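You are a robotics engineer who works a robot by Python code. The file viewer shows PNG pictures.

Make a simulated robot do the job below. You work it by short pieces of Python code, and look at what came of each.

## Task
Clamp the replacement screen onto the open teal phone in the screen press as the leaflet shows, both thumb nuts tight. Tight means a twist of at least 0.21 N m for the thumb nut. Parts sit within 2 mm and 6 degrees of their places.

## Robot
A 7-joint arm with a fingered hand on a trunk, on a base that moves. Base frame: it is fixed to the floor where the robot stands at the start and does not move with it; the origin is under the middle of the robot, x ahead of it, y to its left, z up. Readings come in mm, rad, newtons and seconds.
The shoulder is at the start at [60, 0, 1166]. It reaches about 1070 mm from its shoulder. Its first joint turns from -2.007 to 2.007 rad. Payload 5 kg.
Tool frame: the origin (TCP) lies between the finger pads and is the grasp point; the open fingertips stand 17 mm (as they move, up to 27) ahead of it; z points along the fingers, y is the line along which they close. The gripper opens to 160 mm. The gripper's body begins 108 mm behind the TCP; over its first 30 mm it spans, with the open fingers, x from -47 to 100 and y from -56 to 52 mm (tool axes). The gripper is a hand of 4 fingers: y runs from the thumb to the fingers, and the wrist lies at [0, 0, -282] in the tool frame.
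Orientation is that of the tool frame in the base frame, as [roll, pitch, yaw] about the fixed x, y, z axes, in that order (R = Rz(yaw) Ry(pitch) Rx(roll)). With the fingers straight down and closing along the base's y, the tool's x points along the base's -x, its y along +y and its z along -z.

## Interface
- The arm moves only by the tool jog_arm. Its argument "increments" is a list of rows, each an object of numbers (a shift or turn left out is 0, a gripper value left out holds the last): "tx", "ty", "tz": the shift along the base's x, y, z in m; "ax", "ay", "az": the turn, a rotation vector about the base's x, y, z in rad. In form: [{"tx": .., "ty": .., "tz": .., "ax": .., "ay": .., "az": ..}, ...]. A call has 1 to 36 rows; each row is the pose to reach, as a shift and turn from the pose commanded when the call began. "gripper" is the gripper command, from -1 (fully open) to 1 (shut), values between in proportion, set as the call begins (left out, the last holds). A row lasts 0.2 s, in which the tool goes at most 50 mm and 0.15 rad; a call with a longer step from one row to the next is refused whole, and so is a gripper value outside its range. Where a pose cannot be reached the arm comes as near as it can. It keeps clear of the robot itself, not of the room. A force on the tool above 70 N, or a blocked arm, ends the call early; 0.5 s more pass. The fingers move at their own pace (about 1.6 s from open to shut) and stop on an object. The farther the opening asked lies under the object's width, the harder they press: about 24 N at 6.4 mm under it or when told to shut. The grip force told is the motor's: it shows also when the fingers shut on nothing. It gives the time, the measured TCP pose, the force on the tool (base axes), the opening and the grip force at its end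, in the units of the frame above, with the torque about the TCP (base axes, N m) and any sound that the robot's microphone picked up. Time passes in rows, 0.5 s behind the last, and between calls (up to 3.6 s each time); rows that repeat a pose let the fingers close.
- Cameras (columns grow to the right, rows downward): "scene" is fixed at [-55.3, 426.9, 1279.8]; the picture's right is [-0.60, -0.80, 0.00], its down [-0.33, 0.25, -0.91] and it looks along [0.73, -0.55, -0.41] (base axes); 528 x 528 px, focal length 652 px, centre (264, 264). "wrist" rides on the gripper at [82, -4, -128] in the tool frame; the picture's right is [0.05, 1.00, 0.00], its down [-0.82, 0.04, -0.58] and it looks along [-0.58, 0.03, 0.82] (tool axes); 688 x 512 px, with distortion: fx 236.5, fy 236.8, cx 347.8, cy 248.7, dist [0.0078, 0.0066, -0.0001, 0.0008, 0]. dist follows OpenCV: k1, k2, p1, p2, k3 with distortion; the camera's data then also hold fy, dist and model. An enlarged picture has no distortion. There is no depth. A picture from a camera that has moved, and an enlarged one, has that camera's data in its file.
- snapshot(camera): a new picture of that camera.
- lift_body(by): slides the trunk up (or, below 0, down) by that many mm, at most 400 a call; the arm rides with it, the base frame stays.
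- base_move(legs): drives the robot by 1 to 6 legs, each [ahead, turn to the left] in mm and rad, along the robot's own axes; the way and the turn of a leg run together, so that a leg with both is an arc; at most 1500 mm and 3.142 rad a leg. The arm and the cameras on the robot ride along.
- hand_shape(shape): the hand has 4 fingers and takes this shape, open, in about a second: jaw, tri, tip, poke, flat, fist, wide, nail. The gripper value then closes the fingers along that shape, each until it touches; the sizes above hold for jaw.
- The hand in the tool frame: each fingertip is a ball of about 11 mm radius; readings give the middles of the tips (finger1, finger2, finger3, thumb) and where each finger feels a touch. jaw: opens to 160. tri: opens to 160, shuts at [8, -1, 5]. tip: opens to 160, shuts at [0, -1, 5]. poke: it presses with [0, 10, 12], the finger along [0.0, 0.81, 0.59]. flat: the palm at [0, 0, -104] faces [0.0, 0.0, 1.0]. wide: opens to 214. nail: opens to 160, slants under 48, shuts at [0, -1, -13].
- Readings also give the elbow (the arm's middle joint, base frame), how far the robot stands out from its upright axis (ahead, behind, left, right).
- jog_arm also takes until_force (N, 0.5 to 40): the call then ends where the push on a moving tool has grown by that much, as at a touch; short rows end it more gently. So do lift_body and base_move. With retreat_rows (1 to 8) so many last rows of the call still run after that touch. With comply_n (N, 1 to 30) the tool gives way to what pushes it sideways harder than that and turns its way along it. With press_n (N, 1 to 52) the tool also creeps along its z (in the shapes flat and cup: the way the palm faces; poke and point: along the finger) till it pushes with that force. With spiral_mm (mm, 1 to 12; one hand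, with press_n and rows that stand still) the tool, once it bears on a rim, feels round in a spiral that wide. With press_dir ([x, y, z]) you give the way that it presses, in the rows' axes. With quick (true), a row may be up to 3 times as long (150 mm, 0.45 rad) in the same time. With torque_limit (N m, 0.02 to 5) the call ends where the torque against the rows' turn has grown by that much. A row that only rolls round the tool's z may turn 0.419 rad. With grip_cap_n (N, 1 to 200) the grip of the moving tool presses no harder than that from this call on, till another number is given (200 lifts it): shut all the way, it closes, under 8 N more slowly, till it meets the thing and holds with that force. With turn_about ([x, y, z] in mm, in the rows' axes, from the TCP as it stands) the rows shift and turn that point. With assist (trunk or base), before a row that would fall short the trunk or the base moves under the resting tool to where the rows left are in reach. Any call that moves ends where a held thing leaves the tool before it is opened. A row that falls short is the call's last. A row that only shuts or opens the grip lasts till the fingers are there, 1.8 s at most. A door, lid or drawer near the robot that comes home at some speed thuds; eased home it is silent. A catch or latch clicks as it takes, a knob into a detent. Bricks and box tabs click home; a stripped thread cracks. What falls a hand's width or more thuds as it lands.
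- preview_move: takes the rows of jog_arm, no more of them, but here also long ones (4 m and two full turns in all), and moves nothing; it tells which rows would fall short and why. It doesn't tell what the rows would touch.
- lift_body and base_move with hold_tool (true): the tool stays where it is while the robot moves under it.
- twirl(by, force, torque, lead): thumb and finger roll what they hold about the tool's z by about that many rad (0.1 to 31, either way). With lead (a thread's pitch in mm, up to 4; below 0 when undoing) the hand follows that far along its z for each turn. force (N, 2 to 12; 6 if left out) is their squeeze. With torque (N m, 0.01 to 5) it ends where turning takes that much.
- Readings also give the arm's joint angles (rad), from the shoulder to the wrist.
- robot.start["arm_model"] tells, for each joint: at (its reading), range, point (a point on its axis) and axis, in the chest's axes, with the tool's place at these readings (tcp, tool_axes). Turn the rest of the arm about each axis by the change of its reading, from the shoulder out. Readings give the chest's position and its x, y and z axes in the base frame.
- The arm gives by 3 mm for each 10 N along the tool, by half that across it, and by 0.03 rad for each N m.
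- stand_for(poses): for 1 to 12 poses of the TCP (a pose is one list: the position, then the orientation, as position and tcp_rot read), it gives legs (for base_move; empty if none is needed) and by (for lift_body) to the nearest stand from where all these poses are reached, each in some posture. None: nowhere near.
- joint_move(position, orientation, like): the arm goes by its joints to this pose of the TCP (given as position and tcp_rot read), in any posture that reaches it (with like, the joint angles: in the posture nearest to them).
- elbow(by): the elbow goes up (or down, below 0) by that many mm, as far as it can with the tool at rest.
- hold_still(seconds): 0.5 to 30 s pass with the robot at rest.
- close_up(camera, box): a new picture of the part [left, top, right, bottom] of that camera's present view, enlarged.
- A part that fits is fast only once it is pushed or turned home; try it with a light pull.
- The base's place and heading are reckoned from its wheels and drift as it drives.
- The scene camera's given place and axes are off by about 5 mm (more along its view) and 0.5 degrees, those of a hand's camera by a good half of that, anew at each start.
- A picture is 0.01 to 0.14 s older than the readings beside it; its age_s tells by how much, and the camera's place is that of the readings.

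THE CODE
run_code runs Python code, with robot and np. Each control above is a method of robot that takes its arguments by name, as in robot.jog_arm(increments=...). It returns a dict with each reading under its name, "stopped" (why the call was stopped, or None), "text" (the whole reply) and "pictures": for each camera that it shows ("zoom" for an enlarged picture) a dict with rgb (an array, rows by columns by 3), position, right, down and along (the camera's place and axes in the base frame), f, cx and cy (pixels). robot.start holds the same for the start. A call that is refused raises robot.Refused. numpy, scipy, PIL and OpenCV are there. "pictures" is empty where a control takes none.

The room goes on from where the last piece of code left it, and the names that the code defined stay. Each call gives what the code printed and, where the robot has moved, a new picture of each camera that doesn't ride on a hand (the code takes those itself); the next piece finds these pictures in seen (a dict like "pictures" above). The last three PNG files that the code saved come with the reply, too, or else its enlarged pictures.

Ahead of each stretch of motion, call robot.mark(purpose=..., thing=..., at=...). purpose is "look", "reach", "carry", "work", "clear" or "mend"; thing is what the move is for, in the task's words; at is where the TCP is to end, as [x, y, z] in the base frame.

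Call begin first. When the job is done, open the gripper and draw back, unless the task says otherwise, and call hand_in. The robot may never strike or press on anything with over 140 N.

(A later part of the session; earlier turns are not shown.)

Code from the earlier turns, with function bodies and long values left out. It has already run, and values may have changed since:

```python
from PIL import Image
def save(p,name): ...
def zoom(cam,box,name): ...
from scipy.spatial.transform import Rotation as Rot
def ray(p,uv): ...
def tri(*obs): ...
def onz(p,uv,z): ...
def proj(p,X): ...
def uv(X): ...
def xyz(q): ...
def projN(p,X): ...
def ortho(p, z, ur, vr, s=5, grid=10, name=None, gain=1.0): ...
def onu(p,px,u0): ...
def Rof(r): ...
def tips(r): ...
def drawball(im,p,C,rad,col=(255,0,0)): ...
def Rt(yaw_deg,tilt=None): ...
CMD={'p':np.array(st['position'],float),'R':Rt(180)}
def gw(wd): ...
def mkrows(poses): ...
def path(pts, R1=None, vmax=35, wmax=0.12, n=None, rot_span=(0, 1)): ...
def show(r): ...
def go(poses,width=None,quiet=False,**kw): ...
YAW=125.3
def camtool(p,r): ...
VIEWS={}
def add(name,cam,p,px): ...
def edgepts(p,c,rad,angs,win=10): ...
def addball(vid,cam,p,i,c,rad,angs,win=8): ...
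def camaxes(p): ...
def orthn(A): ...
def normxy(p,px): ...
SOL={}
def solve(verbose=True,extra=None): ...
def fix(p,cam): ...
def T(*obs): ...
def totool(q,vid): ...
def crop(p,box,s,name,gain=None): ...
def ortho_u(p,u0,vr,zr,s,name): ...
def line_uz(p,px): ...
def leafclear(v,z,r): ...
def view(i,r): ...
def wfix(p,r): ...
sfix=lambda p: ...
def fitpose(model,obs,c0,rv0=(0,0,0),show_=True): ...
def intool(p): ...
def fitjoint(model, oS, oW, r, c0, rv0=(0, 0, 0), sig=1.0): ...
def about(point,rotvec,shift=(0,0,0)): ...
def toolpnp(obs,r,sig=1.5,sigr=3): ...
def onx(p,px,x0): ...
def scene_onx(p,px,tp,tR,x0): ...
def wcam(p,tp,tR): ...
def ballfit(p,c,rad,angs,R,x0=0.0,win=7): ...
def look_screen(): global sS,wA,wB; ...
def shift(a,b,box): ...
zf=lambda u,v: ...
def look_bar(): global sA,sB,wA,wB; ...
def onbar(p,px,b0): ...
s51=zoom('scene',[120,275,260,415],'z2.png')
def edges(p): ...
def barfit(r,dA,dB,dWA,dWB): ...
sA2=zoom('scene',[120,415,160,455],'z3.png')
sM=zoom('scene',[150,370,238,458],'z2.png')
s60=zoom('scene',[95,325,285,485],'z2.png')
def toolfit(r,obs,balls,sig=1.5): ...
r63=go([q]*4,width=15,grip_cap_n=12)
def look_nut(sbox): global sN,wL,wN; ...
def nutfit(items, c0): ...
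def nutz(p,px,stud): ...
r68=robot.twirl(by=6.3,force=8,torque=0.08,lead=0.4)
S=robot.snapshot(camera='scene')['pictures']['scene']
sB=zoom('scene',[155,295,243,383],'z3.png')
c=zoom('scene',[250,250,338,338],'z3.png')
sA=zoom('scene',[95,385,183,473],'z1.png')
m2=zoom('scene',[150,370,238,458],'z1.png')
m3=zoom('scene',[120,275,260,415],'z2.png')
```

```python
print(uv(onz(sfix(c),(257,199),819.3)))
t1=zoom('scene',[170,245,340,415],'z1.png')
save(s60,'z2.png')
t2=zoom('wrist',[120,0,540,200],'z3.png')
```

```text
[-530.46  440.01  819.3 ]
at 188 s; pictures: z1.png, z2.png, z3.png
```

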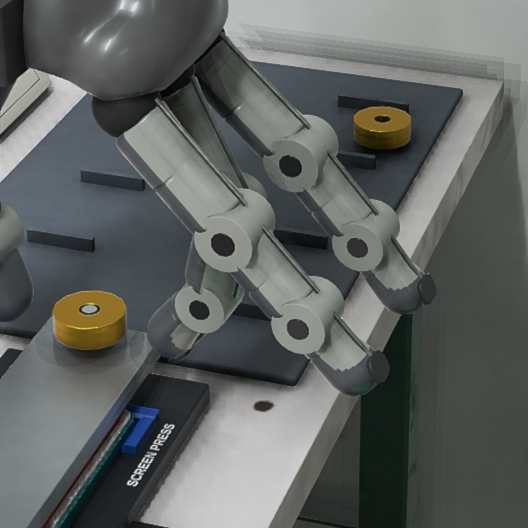

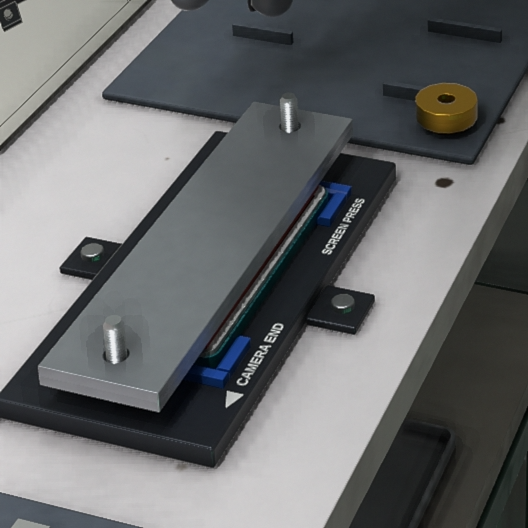

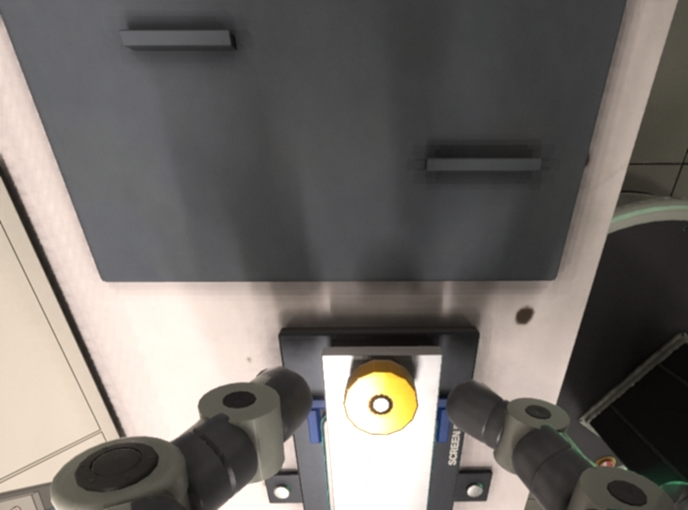

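```python
for px in [(27,232),(94,240),(80,172),(144,180),(338,96),(409,105),(375,156),(327,235)]:
    print(px,uv(onz(sfix(t1),px,811)))
CMD['p']=np.array(r68['position'],float); CMD['R']=Rof(r68)
print(np.degrees(r68['tcp_rot']))
def ypath(pts,yaw0,yaw1,n,rot_span=(0,1),R_end=None):
    P=path(pts,n=n)
    def ease(x):
        x=np.clip(x,0,1);b=0.15;vm=1/(1-b)
        return float(np.where(x<b,vm*x*x/(2*b),np.where(x>1-b,1-vm*(1-x)**2/(2*b),vm*(x-b/2))))
    E=Rot.from_matrix(CMD['R']@Rt(yaw0).T).as_rotvec()
    out=[]
    for i,(p,_) in enumerate(P):
        e=ease(((i+1)/n-rot_span[0])/(rot_span[1]-rot_span[0]))
        out.append((p,Rot.from_rotvec(E*(1-e)).as_matrix()@Rt(yaw0+(yaw1-yaw0)*e)))
    return out
y0=np.degrees(r68['tcp_rot'][2])
P=ypath([xyz([-271,493,925]),xyz([-290,490,915]),xyz([-330,485,905]),xyz([-530,440,915]),xyz([-530,440,868])],y0,YAW,30,(0.03,0.88))
for p,R in P:
    yaw=np.degrees(Rot.from_matrix(R).as_euler('xyz')[2])
    ext=[uv(p+R@np.array(q)) for q in [(45,135,-15),(-45,135,-15),(110,0,-128),(0,-106,-60),(100,50,-120),(100,-56,-120)]]
    print(uv(p),round(yaw),'min u',min(e[0] for e in ext).round(0),'max v',max(e[1] for e in ext).round(0))
pv=robot.preview_move(increments=mkrows(P)); print(pv['text'])
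```

```text
(27, 232) [-378.33  570.81  811.  ]
(94, 240) [-380.87  537.85  811.  ]
(80, 172) [-442.41  571.18  811.  ]
(144, 180) [-444.15  537.72  811.  ]
(338, 96) [-566.58  474.02  811.  ]
(409, 105) [-567.37  434.82  811.  ]
(375, 156) [-504.15  436.06  811.  ]
(327, 235) [-418.62  435.67  811.  ]
[179.51  -0.52 -58.21]
[-271.43  493.59  852.24] -58 min u -380.0 max v 600.0
[-271.44  493.57  855.08] -57 min u -380.0 max v 600.0
[-271.5   493.51  859.79] -53 min u -380.0 max v 600.0
[-271.75  493.42  866.39] -48 min u -380.0 max v 599.0
[-272.43  493.23  874.86] -40 min u -381.0 max v 596.0
[-274.19  492.86  885.08] -31 min u -385.0 max v 591.0
[-278.83  491.99  896.33] -23 min u -389.0 max v 593.0
[-289.25  490.12  905.09] -14 min u -411.0 max v 598.0
[-302.65  487.65  908.76] -6 min u -434.0 max v 601.0
[-316.5   485.02  909.99] 3 min u -454.0 max v 600.0
[-330.39  482.33  910.23] 11 min u -472.0 max v 597.0
[-344.28  479.58  909.97] 20 min u -486.0 max v 592.0
[-358.15  476.79  909.43] 28 min u -498.0 max v 587.0
[-372.    473.97  908.7 ] 37 min u -508.0 max v 585.0
[-385.84  471.11  907.82] 45 min u -526.0 max v 580.0
[-399.66  468.23  906.79] 53 min u -542.0 max v 579.0
[-413.47  465.33  905.62] 62 min u -554.0 max v 578.0
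[-427.26  462.41  904.28] 70 min u -564.0 max v 577.0
[-441.02  459.47  902.73] 79 min u -570.0 max v 585.0
[-454.75  456.52  900.93] 87 min u -573.0 max v 591.0
[-468.42  453.56  898.78] 96 min u -574.0 max v 593.0
[-482.02  450.6   896.18] 104 min u -573.0 max v 593.0
[-495.25  447.71  892.97] 113 min u -569.0 max v 589.0
[-506.68  445.19  889.31] 119 min u -566.0 max v 584.0
[-515.99  443.13  885.21] 123 min u -566.0 max v 580.0
[-522.99  441.57  880.68] 125 min u -568.0 max v 577.0
[-527.45  440.57  875.94] 125 min u -572.0 max v 576.0
[-529.47  440.12  871.72] 125 min u -574.0 max v 575.0
[-529.96  440.01  868.94] 125 min u -575.0 max v 575.0
[-530.  440.  868.] 125 min u -575.0 max v 575.0
would fall short: row 25, 26, 27, 28, 29, 30 (row 25: the arm would meet the robot's body; short by 1.0 mm and 0.716 rad; another posture of the arm reaches the last pose; with assist the robot looks for a place from which the rows are in reach)
fingertips at the last pose, as now bent (base frame): [[749.0, -82.0, 882.0], [695.0, -157.0, 860.0], [784.0, -131.0, 882.0], [632.0, -202.0, 863.0]]
at 188 s; pictures: scene
```

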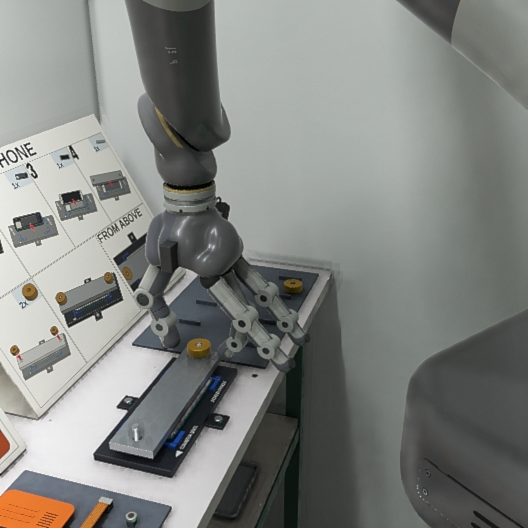

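```python
am=robot.start['arm_model']; print(am)
for i,v in VIEWS.items():
    r=v['r']; print(i,uv(r['position']).round(0),np.degrees(r['tcp_rot']).round(0),r['joint angles'],r['elbow'],r['chest position'])
```

```text
{'at': [0.55187, 0.19792, 0.05498, 1.77849, -0.4023, 1.37724, -2.45481], 'range': [[-1.95477, 1.95477], [-0.31416, 2.70526], [-2.56563, 2.56563], [0.03491, 2.56563], [-2.86234, 2.86234], [-2.86234, 2.86234], [-3.00197, 3.00197]], 'point': [[60.0, 0.0, -99.9], [60.0, 0.0, 0.1], [79.4, -11.9, 113.9], [158.8, -58.3, 371.6], [274.2, -120.9, 358.4], [490.5, -237.2, 253.0], [490.5, -237.2, 183.0]], 'axis': [[0.0, 0.0, -1.0], [0.5242, 0.8516, 0.0], [0.1674, -0.1031, 0.9805], [0.4776, 0.8785, 0.0108], [0.8094, -0.4352, -0.3943], [0.6696, 0.5491, -0.5001], [0.0001, 0.0, -1.0]], 'slides': [False, False, False, False, False, False, False], 'tcp': [490.6, -237.2, -28.8], 'tool_axes': [[-1.0, -0.0001, -0.0001], [-0.0001, 1.0, 0.0], [0.0001, 0.0, -1.0]]}
0 [-477.  263. 1137.] [180.   0. 180.] [0.552, 0.197, 0.054, 1.778, -0.401, 1.377, -2.454] [162.8, -58.4, 1539.1] [-0.1, 0.5, 1165.9]
1 [-404.  571.  914.] [180.  -0. 125.] [0.017, 0.799, 0.024, 1.436, -0.305, 1.059, -0.892] [365.6, -5.1, 1408.4] [0.1, 0.7, 1165.9]
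2 [-405.  574.  837.] [180.  -0. 125.] [0.017, 0.929, 0.028, 1.415, -0.274, 0.93, -0.845] [391.2, -4.4, 1366.6] [0.2, 0.6, 1165.9]
5 [-405.  577.  842.] [180.  -0. 125.] [0.014, 0.925, 0.03, 1.403, -0.281, 0.946, -0.846] [391.6, -2.4, 1364.4] [-0.3, 0.6, 1165.9]
12 [-188.  491.  840.] [-179.    0.  125.] [-0.251, 0.628, 0.04, 2.049, -0.204, 0.548, -0.415] [309.8, 65.6, 1456.6] [0.2, 0.6, 1165.9]
18 [-525.  533.  871.] [-180.   -0. -145.] [0.36, 1.014, 0.333, 1.192, -0.661, 1.162, -2.485] [391.9, -111.5, 1338.4] [-0.1, 0.5, 1165.9]
19 [-548.  530.  840.] [ 180.   -0. -155.] [0.358, 1.1, 0.297, 1.098, -0.632, 1.159, -2.367] [402.5, -118.3, 1309.2] [0.0, 0.1, 1165.9]
at 188 s; pictures: none, as the robot has not moved
```

```python
ctrl=[xyz([-271,493,925]),xyz([-290,490,915]),xyz([-330,485,905]),xyz([-530,440,915]),xyz([-530,440,868])]
for yw,sp,n in [(YAW,(0.03,0.88),30),(YAW,(0.02,0.7),36),(110,(0.03,0.88),30),(95,(0.03,0.88),30),(140,(0.03,0.88),32)]:
    P=ypath(ctrl,y0,yw,n,sp)
    pv=robot.preview_move(increments=mkrows(P)); print(yw,sp,pv['text'].split('\n')[0])
print({k:v for k,v in pv.items() if k not in('text','pictures')})
for nm in ['r55','r56','r57','r58','r59','r60','r61','r62','r63','r64','r65','r66','r67','r68']:
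    if nm in globals():
        r=globals()[nm]; print(nm,uv(r['position']).round(1),np.degrees(r['tcp_rot']).round(1),r['joint angles'],r['elbow'],r['gripper_width'],r['finger_force'],r['stopped'])
```

```text
125.3 (0.03, 0.88) would fall short: row 25, 26, 27, 28, 29, 30 (row 25: the arm would meet the robot's body; short by 1.0 mm and 0.716 rad; another posture of the arm reaches the last pose; with assist the robot looks for a place from which the rows are in reach)
125.3 (0.02, 0.7) would fall short: row 24, 25, 26, 27, 28, 29, 30, 31, 32, 33, 34, 35, 36 (row 24: the arm would meet the robot's body; short by 1.0 mm and 0.681 rad; another posture of the arm reaches the last pose; with assist the robot looks for a place from which the rows are in reach)
110 (0.03, 0.88) every row is in reach
95 (0.03, 0.88) every row is in reach
140 (0.03, 0.88) would fall short: row 24, 25, 26, 27, 28, 29, 30, 31, 32 (row 24: the arm would meet the robot's body; short by 1.0 mm and 0.698 rad; another posture of the arm reaches the last pose; with assist the robot looks for a place from which the rows are in reach)
{'stopped': None, 'would fall short': "row 24, 25, 26, 27, 28, 29, 30, 31, 32 (row 24: the arm would meet the robot's body; short by 1.0 mm and 0.698 rad; another posture of the arm reaches the last pose; with assist the robot looks for a place from which the rows are in reach)", 'fingertips at the last pose, as now bent (base frame)': [[721.0, -64.0, 882.0], [688.0, -150.0, 860.0], [768.0, -102.0, 882.0], [639.0, -209.0, 863.0]]}
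r55 [-188.5  493.1  838.2] [176.8   1.6 124.4] [-0.25, 0.606, 0.045, 2.107, -0.206, 0.429, -0.333] [305.2, 64.3, 1464.3] 45.3 23.7 stopped in row 4: the force on the tool changed by as much as was asked; the commanded pose now lies on the row's line, as far along as the tool got
r56 [-185.1  492.4  833.4] [176.8   1.6 124.4] [-0.257, 0.621, 0.042, 2.107, -0.204, 0.41, -0.321] [309.0, 68.5, 1458.3] 45.3 23.8 None
r57 [-185.6  492.4  833.4] [177.    1.7 124.3] [-0.255, 0.623, 0.042, 2.105, -0.206, 0.415, -0.325] [308.7, 72.5, 1457.2] 45.3 23.7 None
r58 [-186.8  492.5  831.9] [176.9   1.4 124.4] [-0.251, 0.625, 0.045, 2.105, -0.202, 0.408, -0.325] [309.7, 64.4, 1458.4] 67.7 0.1 None
r59 [-333.6  437.8  869.5] [180.   -0.2 125.3] [0.105, 0.599, 0.08, 1.99, -0.246, 0.648, -0.752] [310.7, -24.5, 1461.9] 67.8 0.1 None
r60 [-333.4  437.8  869.4] [180.   -0.1 125.3] [0.105, 0.597, 0.08, 1.991, -0.246, 0.644, -0.75] [309.6, -24.7, 1463.6] 159.2 0.0 None
r61 [-330.1  437.6  823.7] [180.   -0.2 125.3] [0.098, 0.689, 0.07, 1.986, -0.232, 0.545, -0.712] [338.1, -24.3, 1439.1] 45.7 0.0 None
r62 [-331.9  438.3  823.3] [179.9  -0.1 125.3] [0.098, 0.695, 0.072, 1.983, -0.232, 0.541, -0.714] [335.1, -23.0, 1437.6] 45.7 0.1 None
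r63 [-331.9  438.3  822.8] [179.9  -0.1 125.3] [0.098, 0.696, 0.072, 1.983, -0.232, 0.541, -0.712] [335.1, -23.0, 1437.6] 25.7 12.2 None
r64 [-270.3  490.5  870.2] [180.   -0.1 125.2] [-0.056, 0.614, 0.084, 1.957, -0.257, 0.668, -0.593] [314.6, 19.1, 1460.8] 25.4 11.4 None
r65 [-270.6  493.   858.9] [180.   -0.2 125.3] [-0.058, 0.641, 0.082, 1.946, -0.255, 0.649, -0.586] [321.1, 16.3, 1450.4] 25.3 11.2 None
r66 [-271.4  493.9  852.2] [179.9  -0.1 125.3] [-0.058, 0.653, 0.08, 1.944, -0.251, 0.634, -0.581] [324.9, 19.4, 1449.1] 25.0 12.0 stopped in row 7: the force on the tool changed by as much as was asked; the commanded pose now lies on the row's line, as far along as the tool got
r67 [-271.6  493.7  851.4] [179.8   0.1 -57. ] [-0.759, 0.841, -0.787, 1.944, 0.654, 0.873, 1.775] [301.2, 190.3, 1403.5] 34.9 0.1 None
r68 [-271.4  493.6  851.3] [179.5  -0.5 -58.2] [-0.798, 0.867, -0.833, 1.944, 0.686, 0.895, 1.77] [299.8, 202.2, 1395.5] 52.0 0.2 None
at 188 s; pictures: scene
```

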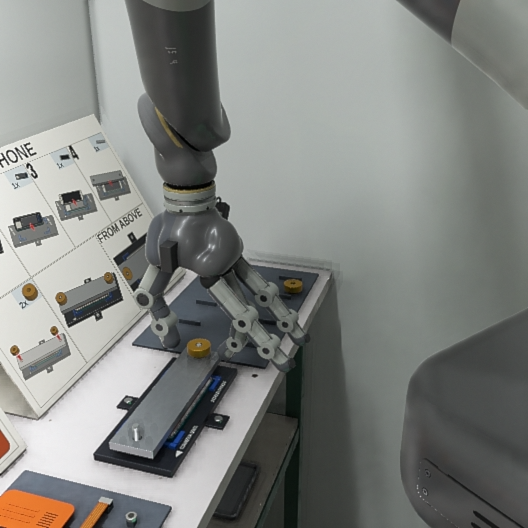

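```python
def mkrows(poses):
    rows=[];prev=np.zeros(3)
    for p,R in poses:
        d=(np.array(p)-CMD['p'])/1000;a=Rot.from_matrix(R@CMD['R'].T).as_rotvec()
        n=np.linalg.norm(a)
        if n>1e-6:
            b=a/n*(n-2*np.pi)
            if np.linalg.norm(b-prev)<np.linalg.norm(a-prev): a=b
        prev=a
        rows.append(dict(tx=float(d[0]),ty=float(d[1]),tz=float(d[2]),ax=float(a[0]),ay=float(a[1]),az=float(a[2])))
    return rows
for yw,sp,n in [(YAW,(0.03,0.88),30),(120,(0.03,0.88),30)]:
    P=ypath(ctrl,y0,yw,n,sp)
    rows=mkrows(P); print([ (round(q['ax'],3),round(q['ay'],3),round(q['az'],3)) for q in rows[-9:]])
    pv=robot.preview_move(increments=rows); print(yw,sp,pv['text'])
```

```text
[(0.006, 0.019, 2.835), (0.005, 0.019, 2.98), (0.005, 0.019, 3.092), (0.004, 0.02, 3.165), (0.004, 0.02, 3.2), (0.004, 0.02, 3.203), (0.004, 0.02, 3.203), (0.004, 0.02, 3.203), (0.004, 0.02, 3.203)]
125.3 (0.03, 0.88) every row is in reach
fingertips at the last pose, as now bent (base frame): [[749.0, -82.0, 882.0], [695.0, -157.0, 860.0], [784.0, -131.0, 882.0], [632.0, -202.0, 863.0]]
[(0.007, 0.018, 2.753), (0.006, 0.018, 2.894), (0.005, 0.019, 3.002), (0.005, 0.019, 3.074), (0.004, 0.019, 3.107), (0.004, 0.019, 3.11), (0.004, 0.019, 3.11), (0.004, 0.019, 3.11), (0.004, 0.019, 3.11)]
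120 (0.03, 0.88) every row is in reach
fingertips at the last pose, as now bent (base frame): [[757.0, -90.0, 882.0], [697.0, -160.0, 860.0], [788.0, -142.0, 882.0], [630.0, -198.0, 863.0]]
at 188 s; pictures: scene
```

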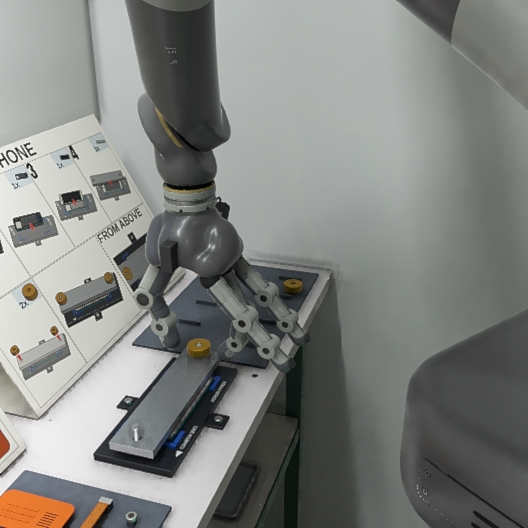

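```python
P=ypath(ctrl,y0,YAW,30,(0.03,0.88))
robot.mark(purpose='reach',thing='second thumb nut',at=[float(x) for x in xyz([-530.4,440,823])])
r69=go(P,width=46)
wN=zoom('wrist',[295,130,410,215],'z1.png');wL=zoom('wrist',[130,20,640,400],'z2.png');sN=zoom('scene',[240,220,340,320],'z3.png')
```

```text
t 194.6 stopped None | uvz [-528.74  438.73  867.3 ] cmd [-530.  440.  868.] rot [-179.91   -0.4   125.48] | F(uvz) [-0.76 -0.66  0.4 ] M [-0.01  0.01  0.02] | w 45.3 ff 0.2
  tips [[30.3, 125.0, -15.2], [-0.5, 32.5, 6.5], [-29.9, 121.9, -12.1], [-0.2, -36.5, 4.0]] j [0.248, 0.857, -0.061, 1.471, -0.188, 0.958, -1.204]
   {"joints allow a turn about the tool's z of": [5.411, -2.094]}
at 195 s; pictures: scene, z1.png, z2.png, z3.png
```

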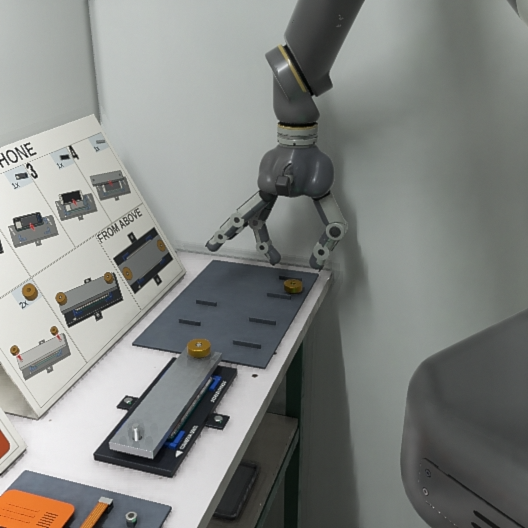

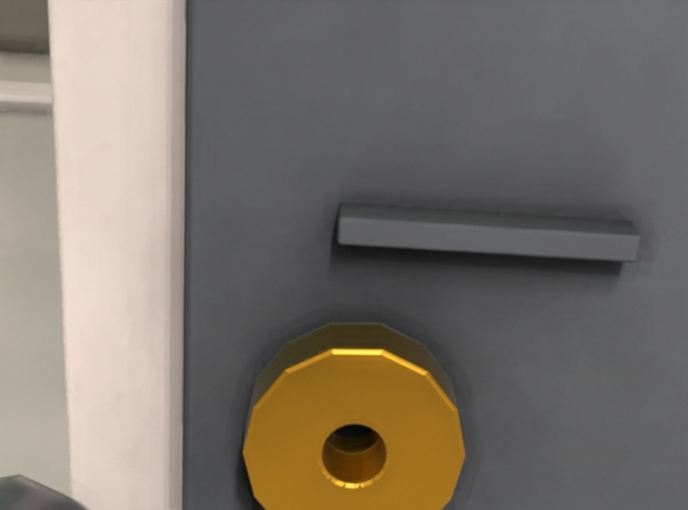

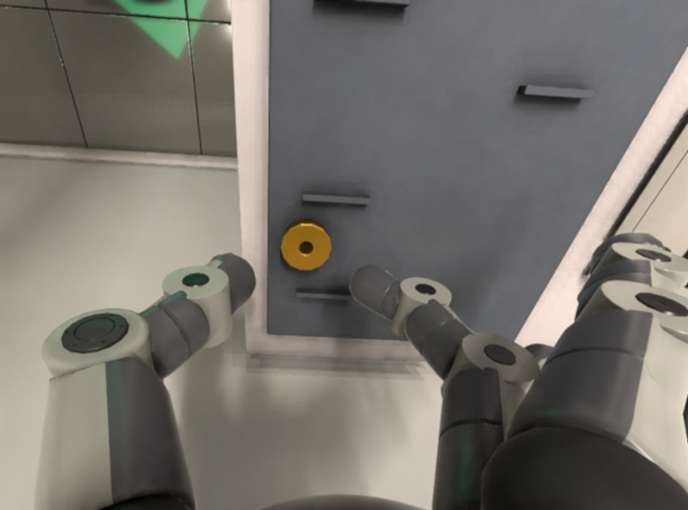

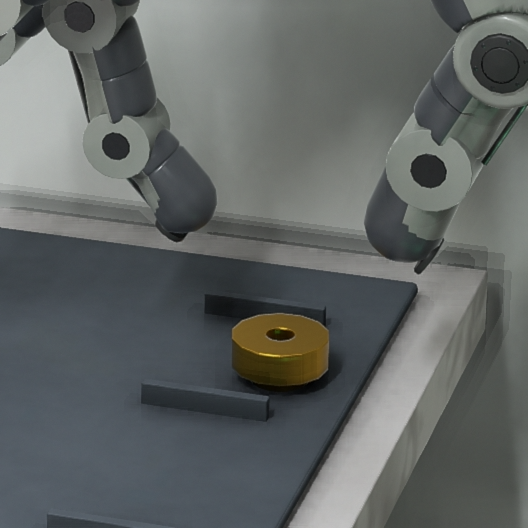

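```python
print('scene',uv(onz(sfix(sN),(280,333.5),819.3)))
for nm,(tp,tR) in dict(read=(np.array(r69['position']),Rof(r69)),cmd=(CMD['p'],CMD['R'])).items():
    q=wcam(wN,tp,tR)
    X=onz(q,(354,456),819.3); L=onz(q,(243,452),819.0);Rr=onz(q,(465,452),819.0)
    print(nm,uv(X),'dia',np.linalg.norm(L-Rr).round(2),'in tool',((X-tp)@tR).round(2))
Image.fromarray(sN['rgb']).resize((1056,1056),Image.BICUBIC).save('z3.png')
for i in (1,3):
    C=np.array(r69['position'])+Rof(r69)@np.array(r69['fingertips'][i]); print(i,proj(sfix(sN),C), np.linalg.norm(C-sN['position']))
```

```text
scene [-530.56  439.7   819.3 ]
read [-529.9   440.64  819.3 ] dia 29.95 in tool [-1.5   1.98 47.99]
cmd [-531.83  442.02  819.3 ] dia 30.08 in tool [-1.83  2.02 48.7 ]
1 [180.21 197.51] 1037.0335801683946
3 [404.22 218.19] 1020.1381311402722
at 195 s; pictures: z3.png
```

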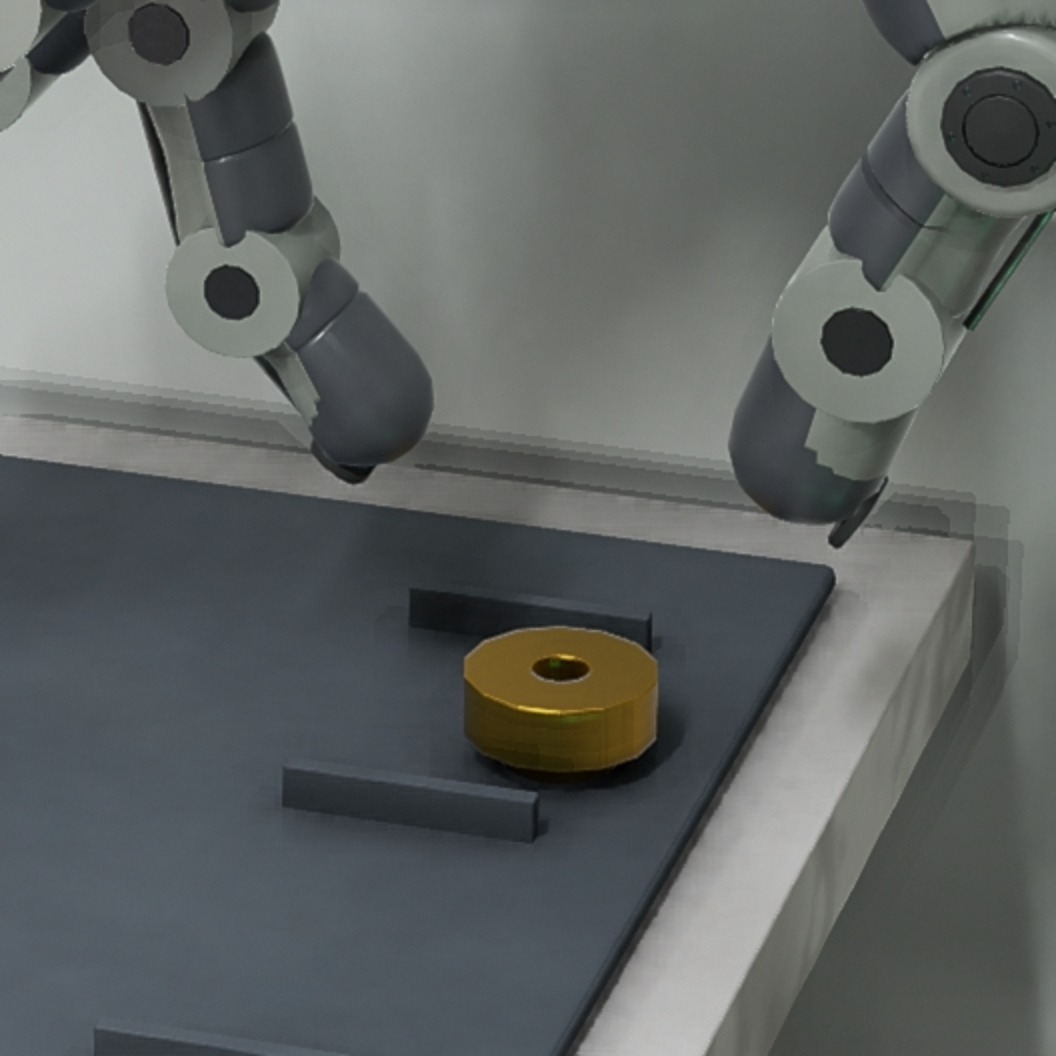

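```python
c0=uv(CMD['p']); tgt=c0+np.array([-0.9,2.1,-44.6])
P=path([xyz([tgt[0],tgt[1],c0[2]-10]),xyz([tgt[0],tgt[1],c0[2]-20]),xyz(tgt)],n=10)
r70=go(P,until_force=3)
wN=zoom('wrist',[295,190,410,275],'z1.png');sN=zoom('scene',[250,240,338,328],'z3.png')
```

```text
t 197.6 stopped stopped in row 10: the force on the tool changed by as much as was asked; the commanded pose now lies on the row's line, as far along as the tool got | uvz [-531.25  442.1   824.2 ] cmd [-531.25  442.1   824.2 ] rot [-179.91   -0.4   125.48] | F(uvz) [-0.12 -0.7   1.5 ] M [-0.03  0.02 -0.03] | w 45.7 ff 0.0
  tips [[30.3, 125.0, -15.2], [-0.5, 32.5, 6.5], [-29.9, 121.9, -12.1], [-0.2, -36.5, 4.0]] j [0.253, 0.939, -0.052, 1.443, -0.171, 0.894, -1.182]
   {'touch': [None, [-2.9, 32.6, 17.7], None, None], "joints allow a turn about the tool's z of": [5.236, -2.269], 'stopped in row 10': "the force on the tool changed by as much as was asked; the commanded pose now lies on the row's line, as far along as the tool got"}
at 198 s; pictures: scene, z1.png, z3.png
```

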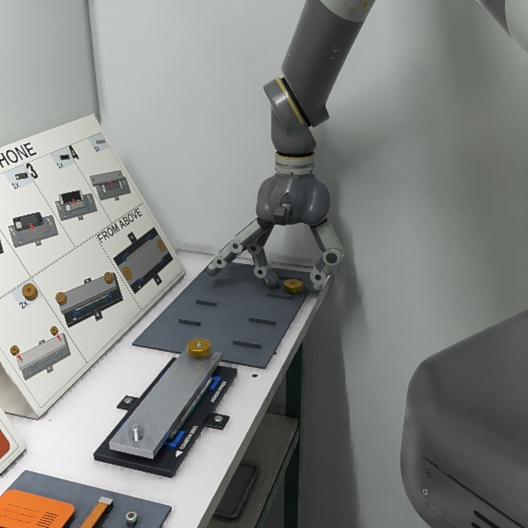

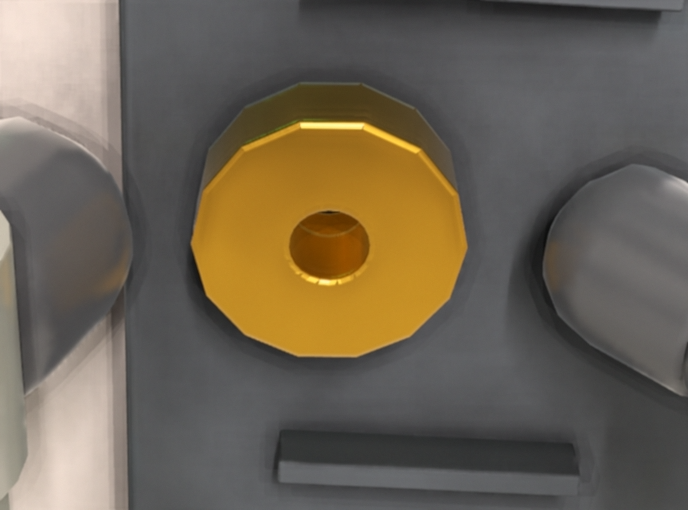

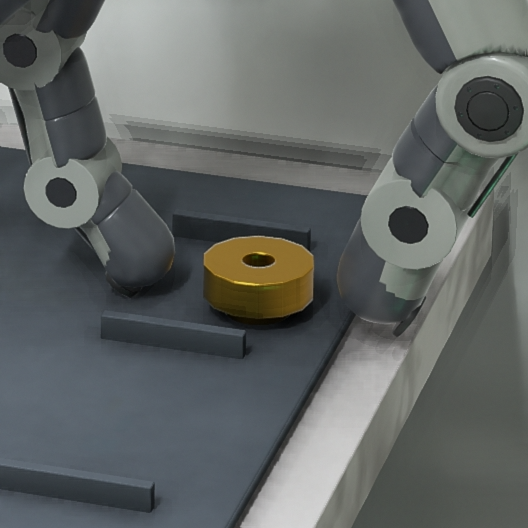

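```python
def nut_in_tool(w,cpx,Lpx,Rpx):
    q=intool(w); best=None
    for z in np.arange(-5,15,0.05):
        L=onz(q,Lpx,z+0.3);Rr=onz(q,Rpx,z+0.3);e=abs(np.linalg.norm(L-Rr)-29.9)
        if best is None or e<best[0]: best=(e,z,onz(q,cpx,z),(L+Rr)/2)
    print('nut top in tool',best[2].round(2),'mid',best[3].round(2)); 
    print(' at z=4:',onz(q,cpx,4).round(2))
    return best[2]
nut_in_tool(wN,(329.5,247.5),(192,244),(467,247))
```

```text
nut top in tool [ 1.17 -1.77  4.15] mid [ 1.24 -1.76  4.45]
 at z=4: [ 1.26 -1.78  4.  ]
at 198 s; pictures: none, as the robot has not moved
```

```python
c0=uv(CMD['p']); tgt=c0+np.array([1.3,-1.0,0.0])
r71=go([(xyz(tgt),CMD['R'])]*2,quiet=True)
r72=go([(xyz(tgt),CMD['R'])]*3,width=15,grip_cap_n=12)
wN=zoom('wrist',[295,190,410,275],'z1.png');sN=zoom('scene',[250,240,338,328],'z3.png')
print(r63['fingertips'],r63.get('touch'))
```

```text
t 199.9 stopped None | uvz [-530.06  441.47  823.4 ] cmd [-529.95  441.1   824.2 ] rot [-179.85   -0.4   125.42] | F(uvz) [1.11 1.03 0.5 ] M [-0.03  0.02  0.03] | w 24.1 ff 11.9
  tips [[30.5, 100.2, 2.2], [0.3, 23.1, 6.2], [-29.8, 99.2, 2.2], [-0.4, -22.7, 4.2]] j [0.251, 0.937, -0.052, 1.45, -0.169, 0.888, -1.182]
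   {'mean force': [0.85, 0.77, 2.0], 'touch': [None, [-1.8, 15.8, 8.3], None, [0.7, -14.0, 4.2]], "joints allow a turn about the tool's z of": [5.236, -2.269]}
[[30.5, 99.5, 4.3], [0.4, 21.9, 6.3], [-30.0, 100.6, 2.2], [-0.1, -23.5, 4.0]] [None, [0.7, 15.2, 6.9], None, [-1.2, -13.4, 4.1]]
at 200 s; pictures: scene, z1.png, z3.png
```

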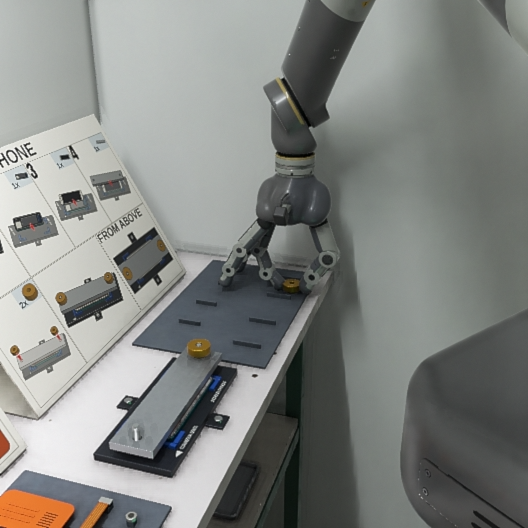

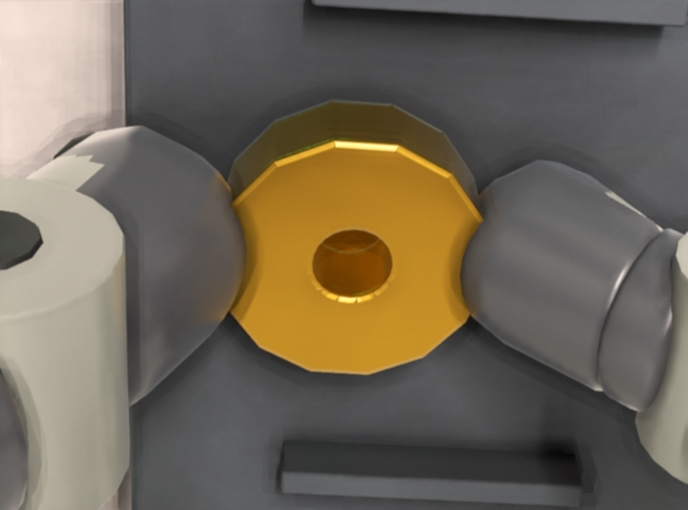

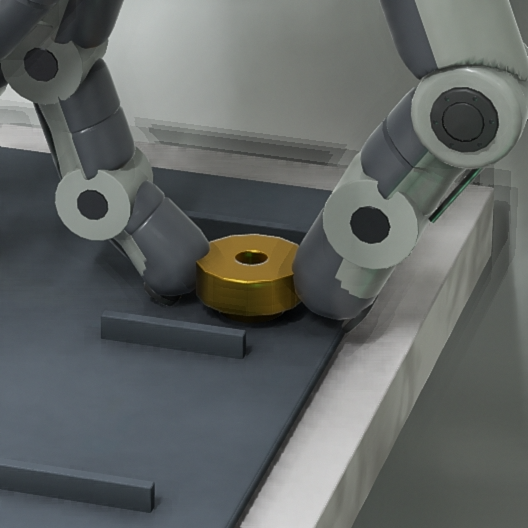

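```python
c0=uv(CMD['p'])
nt=nut_in_tool(wN,(352,265),(352-137.5,263),(352+137.5,266))
sa_=SOL['P']['studA_top']
hov=np.array([sa_[0]+0.4,sa_[1]-0.6,871])
P=path([xyz([c0[0],c0[1],925]),xyz([c0[0]+20,c0[1],905]),xyz([-330,465,900]),xyz([-125,490,900]),xyz([hov[0],hov[1],905]),xyz(hov)],R1=Rt(YAW),n=26)
for p,R in P: print(uv(p).round(1),end=' ')
pv=robot.preview_move(increments=mkrows(P)); print(pv['text'])
robot.mark(purpose='carry',thing='second thumb nut',at=[float(x) for x in xyz([sa_[0],sa_[1],852])])
r73=go(P)
look_nut([95,360,183,448])
```

```text
nut top in tool [-0.17  0.75  2.95] mid [-0.29  0.77  3.25]
 at z=4: [-0.82  0.82  4.  ]
[-529.9  441.1  826.1] [-529.9  441.1  832. ] [-529.6  441.1  841.7] [-528.2  441.2  855.3] [-523.2  441.6  872. ] [-508.9  443.1  887.5] [-485.9  445.7  896.1] [-461.1  448.6  900. ] [-436.   451.6  901.7] [-410.9  454.6  902.5] [-385.8  457.7  902.8] [-360.6  460.7  902.8] [-335.5  463.8  902.5] [-310.4  466.9  902.2] [-285.2  470.   901.7] [-260.1  473.1  901.2] [-235.   476.2  900.6] [-209.9  479.2  899.8] [-184.8  482.3  898.8] [-160.2  485.2  897.3] [-139.   487.8  895.2] [-121.9  489.8  892. ] [-109.5  491.2  886.6] [-104.1  491.8  878.7] [-103.3  491.9  872.9] [-103.3  491.9  871. ] every row is in reach
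fingertips at the last pose, as now bent (base frame): [[525.0, 282.0, 869.0], [479.0, 213.0, 865.0], [559.0, 233.0, 869.0], [441.0, 187.0, 867.0]]
t 205.5 stopped None | uvz [-102.29  492.31  871.6 ] cmd [-103.31  491.87  871.  ] rot [-179.91    0.    125.19] | F(uvz) [-0.06  0.08 -0.1 ] M [-0.01  0.01  0.01] | w 23.7 ff 11.7
  tips [[29.7, 94.0, 4.0], [0.3, 23.1, 6.2], [-30.0, 96.9, 4.0], [-0.4, -22.7, 4.2]] j [-0.471, 0.524, -0.009, 2.126, -0.136, 0.574, -0.307]
   {'touch': [None, [-1.6, 15.0, 5.6], None, [0.9, -12.6, 4.7]], "joints allow a turn about the tool's z of": [4.887, -3.316]}
at 206 s; pictures: scene, z1.png, z2.png, z3.png
```

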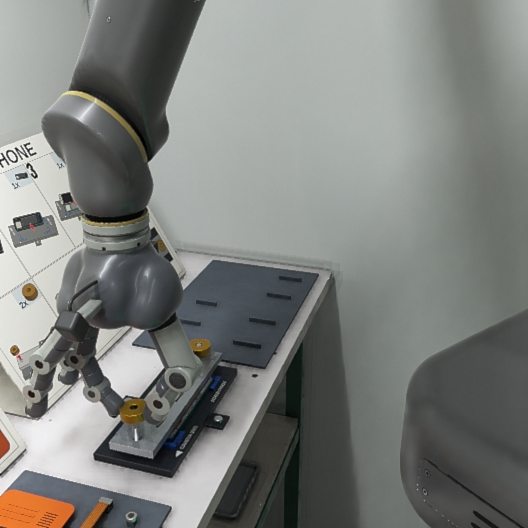

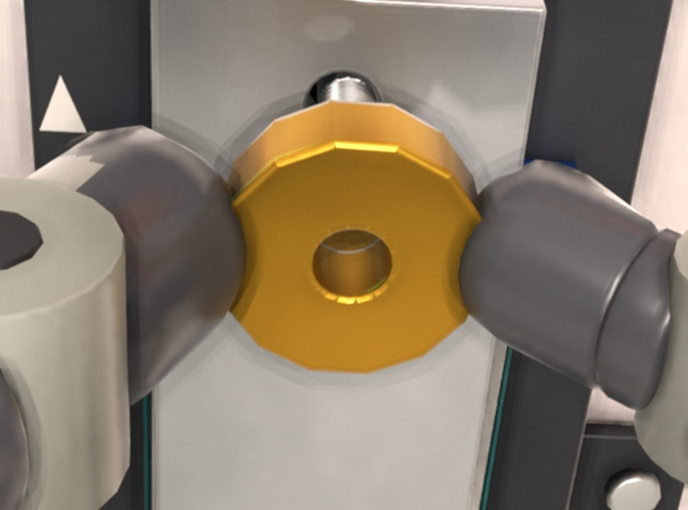

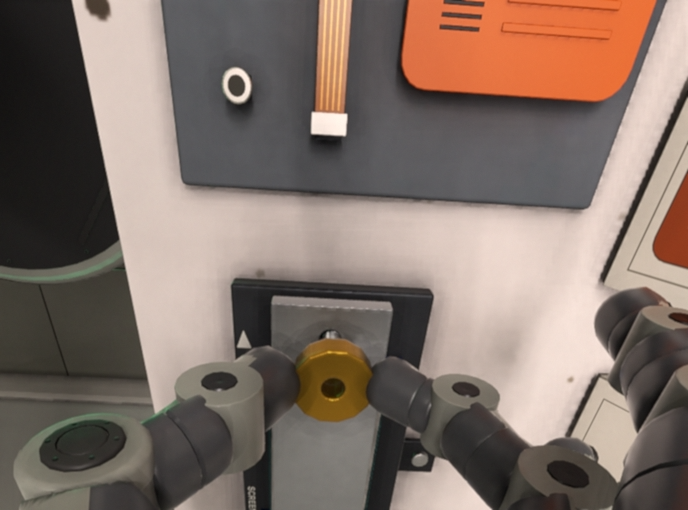

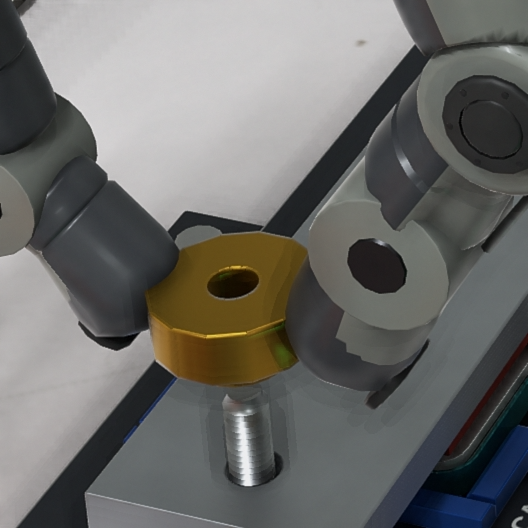

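```python
def crop(p,box,s,name):
    im=Image.fromarray(p['rgb']).crop(box).resize(((box[2]-box[0])*s,(box[3]-box[1])*s),Image.BICUBIC); im.save(name)
crop(sN,(130,210,330,500),4,'z1.png')
crop(wN,(210,50,500,390),3,'z2.png')
```

```text
at 206 s; pictures: z1.png, z2.png
```

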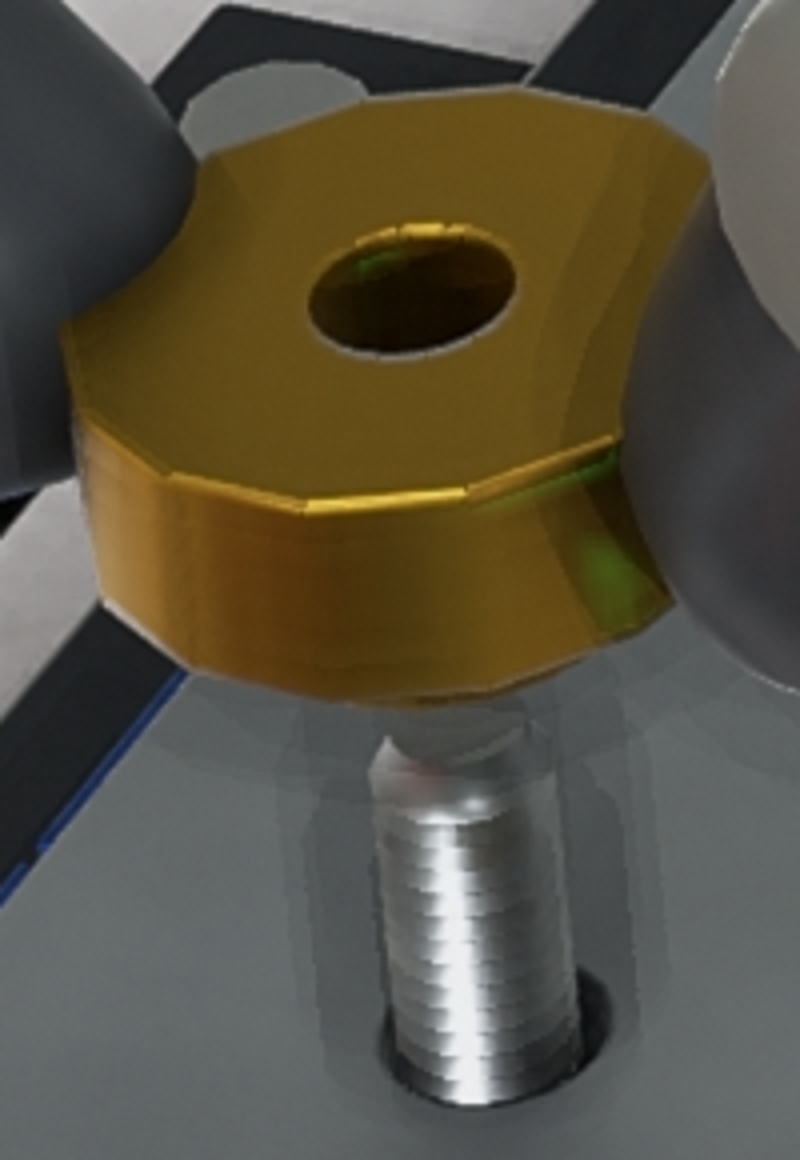

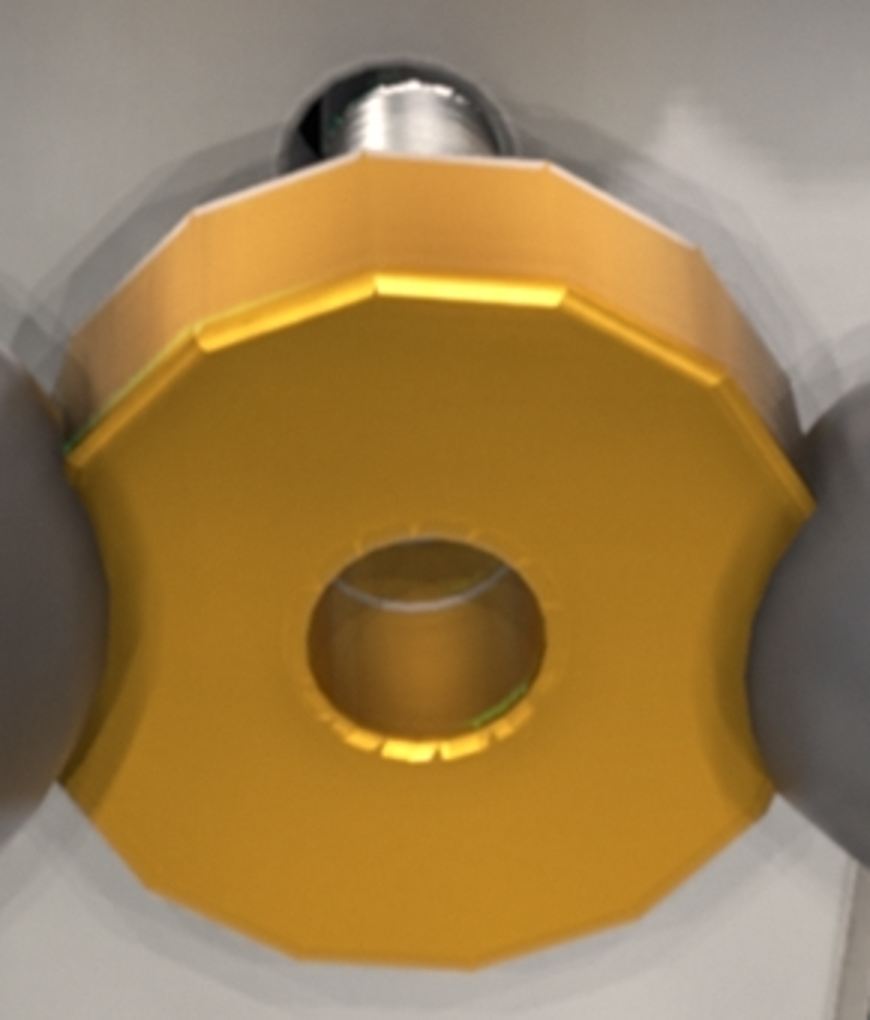

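```python
def cs(pts): return [(130+x/4-0.375,210+y/4-0.375) for x,y in pts]
def cw(pts): return [(210+x/3-0.33,50+y/3-0.33) for x,y in pts]
obs=[(wN,{'arrowtip':(60,75),'screw2':(633,490)})]
for k in obs[0][1]: print(k,proj(wcam(wN,np.array(r73['position']),Rof(r73)),xyz(SOL['P'][k])))
for i in (1,3):
    C=np.array(r73['position'])+Rof(r73)@np.array(r73['fingertips'][i]); print(i,proj(sfix(sN),C), sN['f']/np.dot(C-sN['position'],sN['along']))
tp,tR=toolpnp(obs,r73)
items=[(sfix(sN),'c',cs([(413,292)])),(sfix(sN),'top',cs([(367,99),(517,87),(648,110),(62,328),(78,410),(168,478),(303,509),(467,497),(615,443)])),
       (sfix(sN),'bot',cs([(102,602),(190,668),(322,700),(484,690),(630,638)])),
       (wcam(wN,tp,tR),'c',cw([(427,640)])),(wcam(wN,tp,tR),'top',cw([(195,332),(375,277),(565,290),(724,377),(146,887),(298,958),(474,968),(640,918),(768,812)])),
       (wcam(wN,tp,tR),'bot',cw([(190,214),(364,152),(548,164),(700,248)]))]
x=nutfit(items,[-103,492.5,867.5])
print('in tool',((xyz(x[:3])-tp)@tR).round(2))
print('stud top in scene',uv(onz(sfix(sN),cs([(456,728)])[0],845.2)))
# stud base front in wrist
print(proj(wcam(wN,tp,tR),xyz([-103.7,492.5,829.3])),proj(wcam(wN,tp,tR),xyz([-103.7+4,492.5,829.3])),cw([(412,84)]))
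```

```text
arrowtip [55.35 77.26]
screw2 [630.72 498.58]
1 [111.68 275.32] 5.778295209912364
3 [353.31 313.42] 5.891571839679403
tool [-102.01  491.81  873.43] d [ 0.28 -0.49  1.83] [-1.81 -1.8  -4.33] rms 0.73
nut top [-103.63  492.65  868.15] tilt deg (u,v) [-0.37  1.16] h,R [10.15 15.14] rms 1.2
in tool [-1.6   0.85  5.29]
stud top in scene [-103.24  492.52  845.2 ]
[344.59 110.95] [346.52  83.11] [(347.0033333333334, 77.67)]
at 206 s; pictures: none, as the robot has not moved
```

```python
c0=uv(CMD['p']); tgt=c0+np.array([0.0,-0.1,-21.0])
zs=[-2.5,-5.5,-8,-10.5,-13,-15.5,-17.5,-19,-20,-21]
r74=go([(xyz([tgt[0],tgt[1],c0[2]+z]),CMD['R']) for z in zs],until_force=3)
look_nut([95,385,183,473])
```

```text
t 207.8 stopped stopped in row 9: the force on the tool changed by as much as was asked; the commanded pose now lies on the row's line, as far along as the tool got | uvz [-103.18  491.31  852.1 ] cmd [-103.18  491.31  852.1 ] rot [-179.97    0.    125.19] | F(uvz) [-2.45  1.21 -1.4 ] M [-0.02 -0.06  0.01] | w 23.7 ff 11.8
  tips [[29.7, 94.0, 4.0], [0.3, 23.1, 6.2], [-30.0, 96.9, 4.0], [-0.4, -22.7, 4.2]] j [-0.469, 0.567, -0.007, 2.124, -0.124, 0.522, -0.293]
   {'touch': [None, [-1.0, 14.1, 5.5], None, [0.8, -13.1, 4.2]], "joints allow a turn about the tool's z of": [4.887, -3.491], 'stopped in row 9': "the force on the tool changed by as much as was asked; the commanded pose now lies on the row's line, as far along as the tool got"}
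at 208 s; pictures: scene, z1.png, z2.png, z3.png
```

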